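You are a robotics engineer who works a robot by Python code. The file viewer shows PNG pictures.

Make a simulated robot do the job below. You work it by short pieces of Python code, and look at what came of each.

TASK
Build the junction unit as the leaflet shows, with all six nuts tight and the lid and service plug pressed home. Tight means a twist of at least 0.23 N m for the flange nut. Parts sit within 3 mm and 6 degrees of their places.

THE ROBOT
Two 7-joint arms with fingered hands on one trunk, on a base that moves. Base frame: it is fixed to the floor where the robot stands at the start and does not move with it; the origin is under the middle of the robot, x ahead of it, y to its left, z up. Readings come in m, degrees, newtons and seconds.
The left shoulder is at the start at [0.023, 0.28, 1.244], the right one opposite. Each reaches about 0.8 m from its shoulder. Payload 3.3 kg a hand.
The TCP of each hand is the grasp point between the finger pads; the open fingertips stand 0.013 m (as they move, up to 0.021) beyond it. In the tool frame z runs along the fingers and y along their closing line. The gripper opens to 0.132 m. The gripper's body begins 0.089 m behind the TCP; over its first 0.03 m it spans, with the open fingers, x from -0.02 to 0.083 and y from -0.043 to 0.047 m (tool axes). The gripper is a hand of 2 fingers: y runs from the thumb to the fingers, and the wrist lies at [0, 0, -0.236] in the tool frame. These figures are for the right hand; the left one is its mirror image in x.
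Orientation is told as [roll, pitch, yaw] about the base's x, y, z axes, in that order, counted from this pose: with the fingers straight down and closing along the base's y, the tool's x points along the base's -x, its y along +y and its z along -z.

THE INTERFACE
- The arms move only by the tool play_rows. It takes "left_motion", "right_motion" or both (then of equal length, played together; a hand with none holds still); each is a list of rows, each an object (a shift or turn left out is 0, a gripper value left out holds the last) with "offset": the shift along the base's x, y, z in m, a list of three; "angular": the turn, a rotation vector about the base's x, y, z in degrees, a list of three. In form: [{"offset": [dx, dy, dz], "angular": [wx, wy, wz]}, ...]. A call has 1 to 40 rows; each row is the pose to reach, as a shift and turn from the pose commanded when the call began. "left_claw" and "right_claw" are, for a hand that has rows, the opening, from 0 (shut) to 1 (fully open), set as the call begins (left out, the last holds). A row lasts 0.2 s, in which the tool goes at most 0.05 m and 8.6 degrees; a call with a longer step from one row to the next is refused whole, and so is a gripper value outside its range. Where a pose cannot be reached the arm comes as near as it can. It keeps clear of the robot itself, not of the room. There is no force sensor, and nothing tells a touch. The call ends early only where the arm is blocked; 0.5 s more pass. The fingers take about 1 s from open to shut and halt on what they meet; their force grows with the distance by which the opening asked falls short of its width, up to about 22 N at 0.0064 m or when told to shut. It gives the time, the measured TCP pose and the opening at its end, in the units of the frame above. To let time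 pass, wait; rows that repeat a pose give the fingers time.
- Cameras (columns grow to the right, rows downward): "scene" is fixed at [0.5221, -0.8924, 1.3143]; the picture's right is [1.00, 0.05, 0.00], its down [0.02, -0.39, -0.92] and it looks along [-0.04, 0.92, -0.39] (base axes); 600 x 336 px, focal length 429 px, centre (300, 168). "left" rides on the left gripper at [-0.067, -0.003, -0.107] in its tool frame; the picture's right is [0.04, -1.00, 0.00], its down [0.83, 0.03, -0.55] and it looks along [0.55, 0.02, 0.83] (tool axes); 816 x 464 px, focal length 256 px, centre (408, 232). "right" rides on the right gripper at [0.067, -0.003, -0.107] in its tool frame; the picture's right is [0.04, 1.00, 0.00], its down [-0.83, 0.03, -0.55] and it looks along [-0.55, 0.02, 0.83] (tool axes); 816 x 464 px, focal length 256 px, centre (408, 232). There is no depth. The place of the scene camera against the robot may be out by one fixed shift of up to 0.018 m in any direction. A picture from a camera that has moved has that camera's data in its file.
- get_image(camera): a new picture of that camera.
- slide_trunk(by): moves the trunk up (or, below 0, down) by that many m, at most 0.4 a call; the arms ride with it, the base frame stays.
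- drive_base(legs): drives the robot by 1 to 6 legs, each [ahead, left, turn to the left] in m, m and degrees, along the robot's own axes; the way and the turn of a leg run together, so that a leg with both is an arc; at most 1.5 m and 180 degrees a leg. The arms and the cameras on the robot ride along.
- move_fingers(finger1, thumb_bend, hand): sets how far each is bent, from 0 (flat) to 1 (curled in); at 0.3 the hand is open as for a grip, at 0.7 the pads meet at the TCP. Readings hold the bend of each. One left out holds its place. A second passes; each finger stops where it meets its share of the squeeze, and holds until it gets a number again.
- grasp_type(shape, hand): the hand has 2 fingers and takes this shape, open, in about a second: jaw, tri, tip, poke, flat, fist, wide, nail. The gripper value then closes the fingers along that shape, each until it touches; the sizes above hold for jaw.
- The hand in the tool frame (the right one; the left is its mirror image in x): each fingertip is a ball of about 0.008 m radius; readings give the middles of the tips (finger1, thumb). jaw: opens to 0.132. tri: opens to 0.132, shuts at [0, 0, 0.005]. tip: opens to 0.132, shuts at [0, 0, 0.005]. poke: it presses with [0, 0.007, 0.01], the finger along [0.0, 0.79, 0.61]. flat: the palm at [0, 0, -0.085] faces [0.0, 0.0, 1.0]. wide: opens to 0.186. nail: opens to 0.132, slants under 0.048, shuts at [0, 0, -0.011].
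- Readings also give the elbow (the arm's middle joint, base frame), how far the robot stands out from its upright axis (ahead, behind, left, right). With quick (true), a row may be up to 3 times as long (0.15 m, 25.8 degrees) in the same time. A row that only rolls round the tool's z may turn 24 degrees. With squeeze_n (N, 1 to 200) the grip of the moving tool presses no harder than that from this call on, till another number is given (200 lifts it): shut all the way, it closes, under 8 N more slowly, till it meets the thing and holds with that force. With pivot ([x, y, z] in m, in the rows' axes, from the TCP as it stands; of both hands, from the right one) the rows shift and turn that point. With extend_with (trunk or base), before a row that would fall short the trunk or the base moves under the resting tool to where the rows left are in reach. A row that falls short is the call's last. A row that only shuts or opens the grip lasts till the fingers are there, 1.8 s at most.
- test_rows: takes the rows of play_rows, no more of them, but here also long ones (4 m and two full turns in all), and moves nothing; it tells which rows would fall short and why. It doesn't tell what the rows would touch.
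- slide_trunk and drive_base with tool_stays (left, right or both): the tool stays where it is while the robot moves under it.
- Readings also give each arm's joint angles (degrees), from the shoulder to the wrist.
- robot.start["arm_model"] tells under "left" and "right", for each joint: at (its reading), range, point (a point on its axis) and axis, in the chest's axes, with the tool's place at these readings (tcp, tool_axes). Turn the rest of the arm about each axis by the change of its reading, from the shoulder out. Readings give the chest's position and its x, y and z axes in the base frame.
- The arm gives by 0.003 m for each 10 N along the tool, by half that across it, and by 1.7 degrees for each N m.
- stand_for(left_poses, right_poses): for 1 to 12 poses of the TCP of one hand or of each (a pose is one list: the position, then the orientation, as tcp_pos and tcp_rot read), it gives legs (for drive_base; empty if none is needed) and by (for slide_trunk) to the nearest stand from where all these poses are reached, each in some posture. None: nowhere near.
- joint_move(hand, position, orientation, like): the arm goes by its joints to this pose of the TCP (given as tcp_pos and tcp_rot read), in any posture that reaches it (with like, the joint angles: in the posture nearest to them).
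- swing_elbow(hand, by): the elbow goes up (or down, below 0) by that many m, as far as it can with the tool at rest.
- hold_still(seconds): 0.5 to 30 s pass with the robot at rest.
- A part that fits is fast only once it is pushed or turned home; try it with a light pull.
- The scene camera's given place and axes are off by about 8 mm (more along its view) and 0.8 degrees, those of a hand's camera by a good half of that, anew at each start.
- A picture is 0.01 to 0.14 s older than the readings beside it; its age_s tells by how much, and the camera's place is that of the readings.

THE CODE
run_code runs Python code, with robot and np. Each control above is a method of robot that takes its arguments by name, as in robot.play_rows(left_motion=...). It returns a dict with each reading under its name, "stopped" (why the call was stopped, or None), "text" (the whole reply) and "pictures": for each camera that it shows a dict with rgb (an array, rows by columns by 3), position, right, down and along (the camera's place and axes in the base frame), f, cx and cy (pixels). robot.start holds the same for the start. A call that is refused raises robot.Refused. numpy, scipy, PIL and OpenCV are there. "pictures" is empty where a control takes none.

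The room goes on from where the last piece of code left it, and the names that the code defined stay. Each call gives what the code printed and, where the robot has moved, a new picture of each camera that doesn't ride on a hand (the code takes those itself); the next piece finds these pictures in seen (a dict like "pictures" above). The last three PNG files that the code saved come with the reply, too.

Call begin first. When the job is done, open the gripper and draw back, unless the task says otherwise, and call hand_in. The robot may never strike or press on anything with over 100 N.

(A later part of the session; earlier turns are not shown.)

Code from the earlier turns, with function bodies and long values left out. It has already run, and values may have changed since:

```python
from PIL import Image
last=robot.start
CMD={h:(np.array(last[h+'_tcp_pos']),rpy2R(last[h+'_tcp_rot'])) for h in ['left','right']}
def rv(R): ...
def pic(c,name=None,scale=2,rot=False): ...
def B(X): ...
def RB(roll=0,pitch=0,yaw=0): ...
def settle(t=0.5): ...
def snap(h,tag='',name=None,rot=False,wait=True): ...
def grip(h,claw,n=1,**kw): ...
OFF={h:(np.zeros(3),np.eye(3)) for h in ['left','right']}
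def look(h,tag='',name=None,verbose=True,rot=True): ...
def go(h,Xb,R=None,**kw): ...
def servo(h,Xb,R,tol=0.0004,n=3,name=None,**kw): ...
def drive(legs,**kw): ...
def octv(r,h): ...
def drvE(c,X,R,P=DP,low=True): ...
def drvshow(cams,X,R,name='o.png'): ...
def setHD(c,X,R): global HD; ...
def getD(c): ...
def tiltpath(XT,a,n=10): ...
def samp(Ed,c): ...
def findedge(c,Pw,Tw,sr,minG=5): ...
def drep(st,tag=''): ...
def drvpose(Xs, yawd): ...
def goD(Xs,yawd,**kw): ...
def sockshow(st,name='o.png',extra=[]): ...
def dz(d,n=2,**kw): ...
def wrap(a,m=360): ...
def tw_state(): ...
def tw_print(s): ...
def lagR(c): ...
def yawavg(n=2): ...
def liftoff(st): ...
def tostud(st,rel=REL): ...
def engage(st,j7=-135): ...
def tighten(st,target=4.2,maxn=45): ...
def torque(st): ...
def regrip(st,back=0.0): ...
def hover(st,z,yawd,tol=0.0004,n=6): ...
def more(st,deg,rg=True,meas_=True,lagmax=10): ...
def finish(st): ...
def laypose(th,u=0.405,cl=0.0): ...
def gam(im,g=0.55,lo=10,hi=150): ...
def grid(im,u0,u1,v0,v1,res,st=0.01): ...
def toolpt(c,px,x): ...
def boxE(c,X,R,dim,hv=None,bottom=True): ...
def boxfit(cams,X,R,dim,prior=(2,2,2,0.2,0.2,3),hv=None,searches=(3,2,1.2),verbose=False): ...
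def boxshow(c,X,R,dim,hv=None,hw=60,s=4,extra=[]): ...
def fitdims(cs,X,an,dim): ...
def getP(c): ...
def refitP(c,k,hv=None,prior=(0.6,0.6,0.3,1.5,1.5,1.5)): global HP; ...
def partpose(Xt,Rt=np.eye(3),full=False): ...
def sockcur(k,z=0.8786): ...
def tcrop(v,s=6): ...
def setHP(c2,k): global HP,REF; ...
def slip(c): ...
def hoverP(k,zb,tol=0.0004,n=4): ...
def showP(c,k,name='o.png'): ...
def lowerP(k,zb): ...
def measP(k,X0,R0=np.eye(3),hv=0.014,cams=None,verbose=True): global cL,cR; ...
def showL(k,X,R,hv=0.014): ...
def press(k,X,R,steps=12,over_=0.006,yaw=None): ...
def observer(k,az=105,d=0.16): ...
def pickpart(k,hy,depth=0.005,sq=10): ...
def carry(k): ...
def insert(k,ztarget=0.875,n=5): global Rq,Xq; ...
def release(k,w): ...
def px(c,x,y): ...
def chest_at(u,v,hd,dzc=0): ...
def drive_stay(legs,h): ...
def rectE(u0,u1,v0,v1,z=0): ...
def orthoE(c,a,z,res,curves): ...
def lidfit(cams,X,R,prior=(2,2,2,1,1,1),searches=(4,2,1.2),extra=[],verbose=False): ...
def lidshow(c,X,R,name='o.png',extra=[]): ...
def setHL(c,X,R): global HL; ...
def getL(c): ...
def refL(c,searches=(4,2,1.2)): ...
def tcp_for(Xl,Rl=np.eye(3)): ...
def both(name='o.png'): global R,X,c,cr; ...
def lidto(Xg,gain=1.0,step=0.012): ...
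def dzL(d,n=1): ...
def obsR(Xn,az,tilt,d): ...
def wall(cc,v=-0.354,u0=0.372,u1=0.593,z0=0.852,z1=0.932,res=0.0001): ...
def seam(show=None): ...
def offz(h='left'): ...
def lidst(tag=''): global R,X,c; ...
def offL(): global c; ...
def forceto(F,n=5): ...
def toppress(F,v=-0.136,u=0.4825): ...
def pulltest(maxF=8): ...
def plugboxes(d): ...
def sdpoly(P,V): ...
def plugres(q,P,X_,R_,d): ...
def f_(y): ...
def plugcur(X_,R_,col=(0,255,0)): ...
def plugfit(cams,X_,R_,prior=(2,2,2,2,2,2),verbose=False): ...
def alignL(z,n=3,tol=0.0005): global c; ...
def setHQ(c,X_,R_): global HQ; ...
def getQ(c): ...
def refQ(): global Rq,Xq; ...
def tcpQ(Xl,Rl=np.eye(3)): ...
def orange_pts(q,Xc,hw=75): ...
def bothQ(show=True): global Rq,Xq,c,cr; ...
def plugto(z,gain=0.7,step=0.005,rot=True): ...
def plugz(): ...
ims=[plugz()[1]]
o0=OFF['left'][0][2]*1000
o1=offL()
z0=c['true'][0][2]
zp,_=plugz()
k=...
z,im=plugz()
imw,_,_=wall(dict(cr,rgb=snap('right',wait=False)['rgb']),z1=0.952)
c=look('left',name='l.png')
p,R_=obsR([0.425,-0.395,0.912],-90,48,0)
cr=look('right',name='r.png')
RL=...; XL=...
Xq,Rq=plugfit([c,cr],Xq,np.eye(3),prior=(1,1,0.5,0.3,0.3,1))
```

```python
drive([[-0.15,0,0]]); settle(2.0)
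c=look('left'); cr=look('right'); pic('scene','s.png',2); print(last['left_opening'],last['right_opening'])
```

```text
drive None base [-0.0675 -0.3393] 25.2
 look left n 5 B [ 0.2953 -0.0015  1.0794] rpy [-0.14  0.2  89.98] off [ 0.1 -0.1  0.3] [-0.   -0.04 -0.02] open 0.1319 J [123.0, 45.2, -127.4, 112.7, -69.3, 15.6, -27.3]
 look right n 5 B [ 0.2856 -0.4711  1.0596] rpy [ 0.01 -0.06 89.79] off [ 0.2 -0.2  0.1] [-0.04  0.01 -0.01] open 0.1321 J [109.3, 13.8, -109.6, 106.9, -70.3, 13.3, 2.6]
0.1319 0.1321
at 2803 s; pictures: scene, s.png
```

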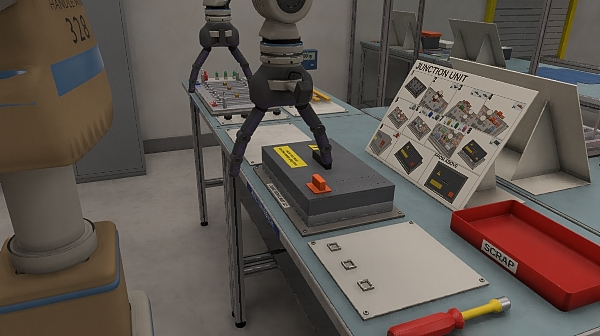

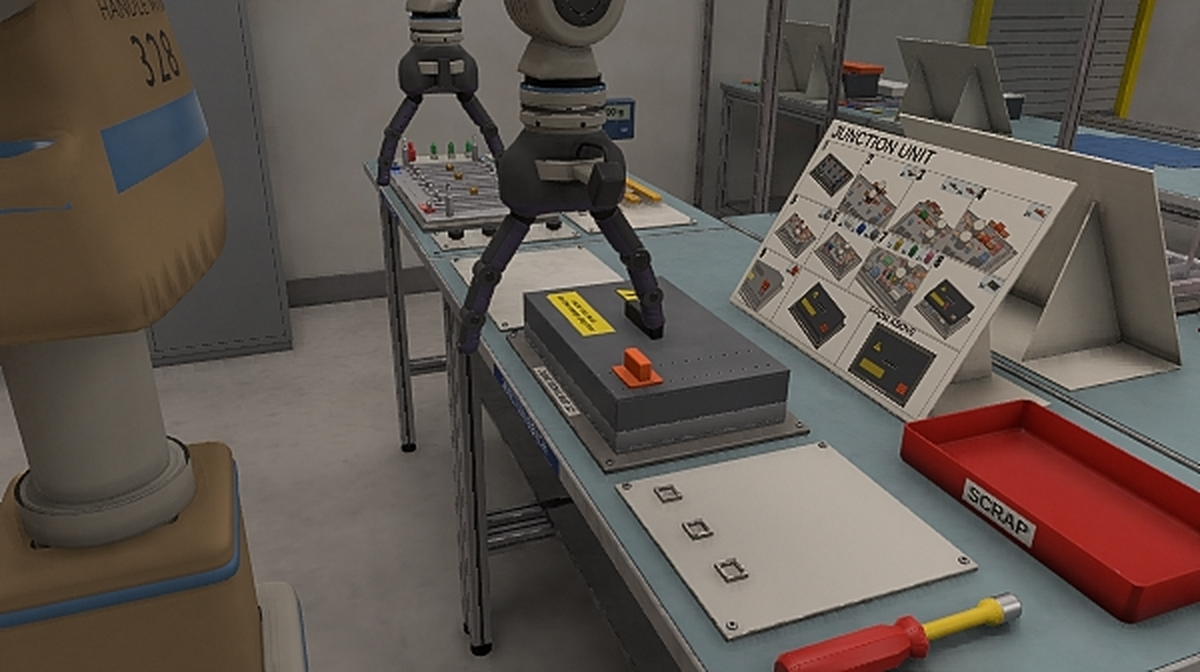

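Request:
hand_in()

```text
Handed in.
```

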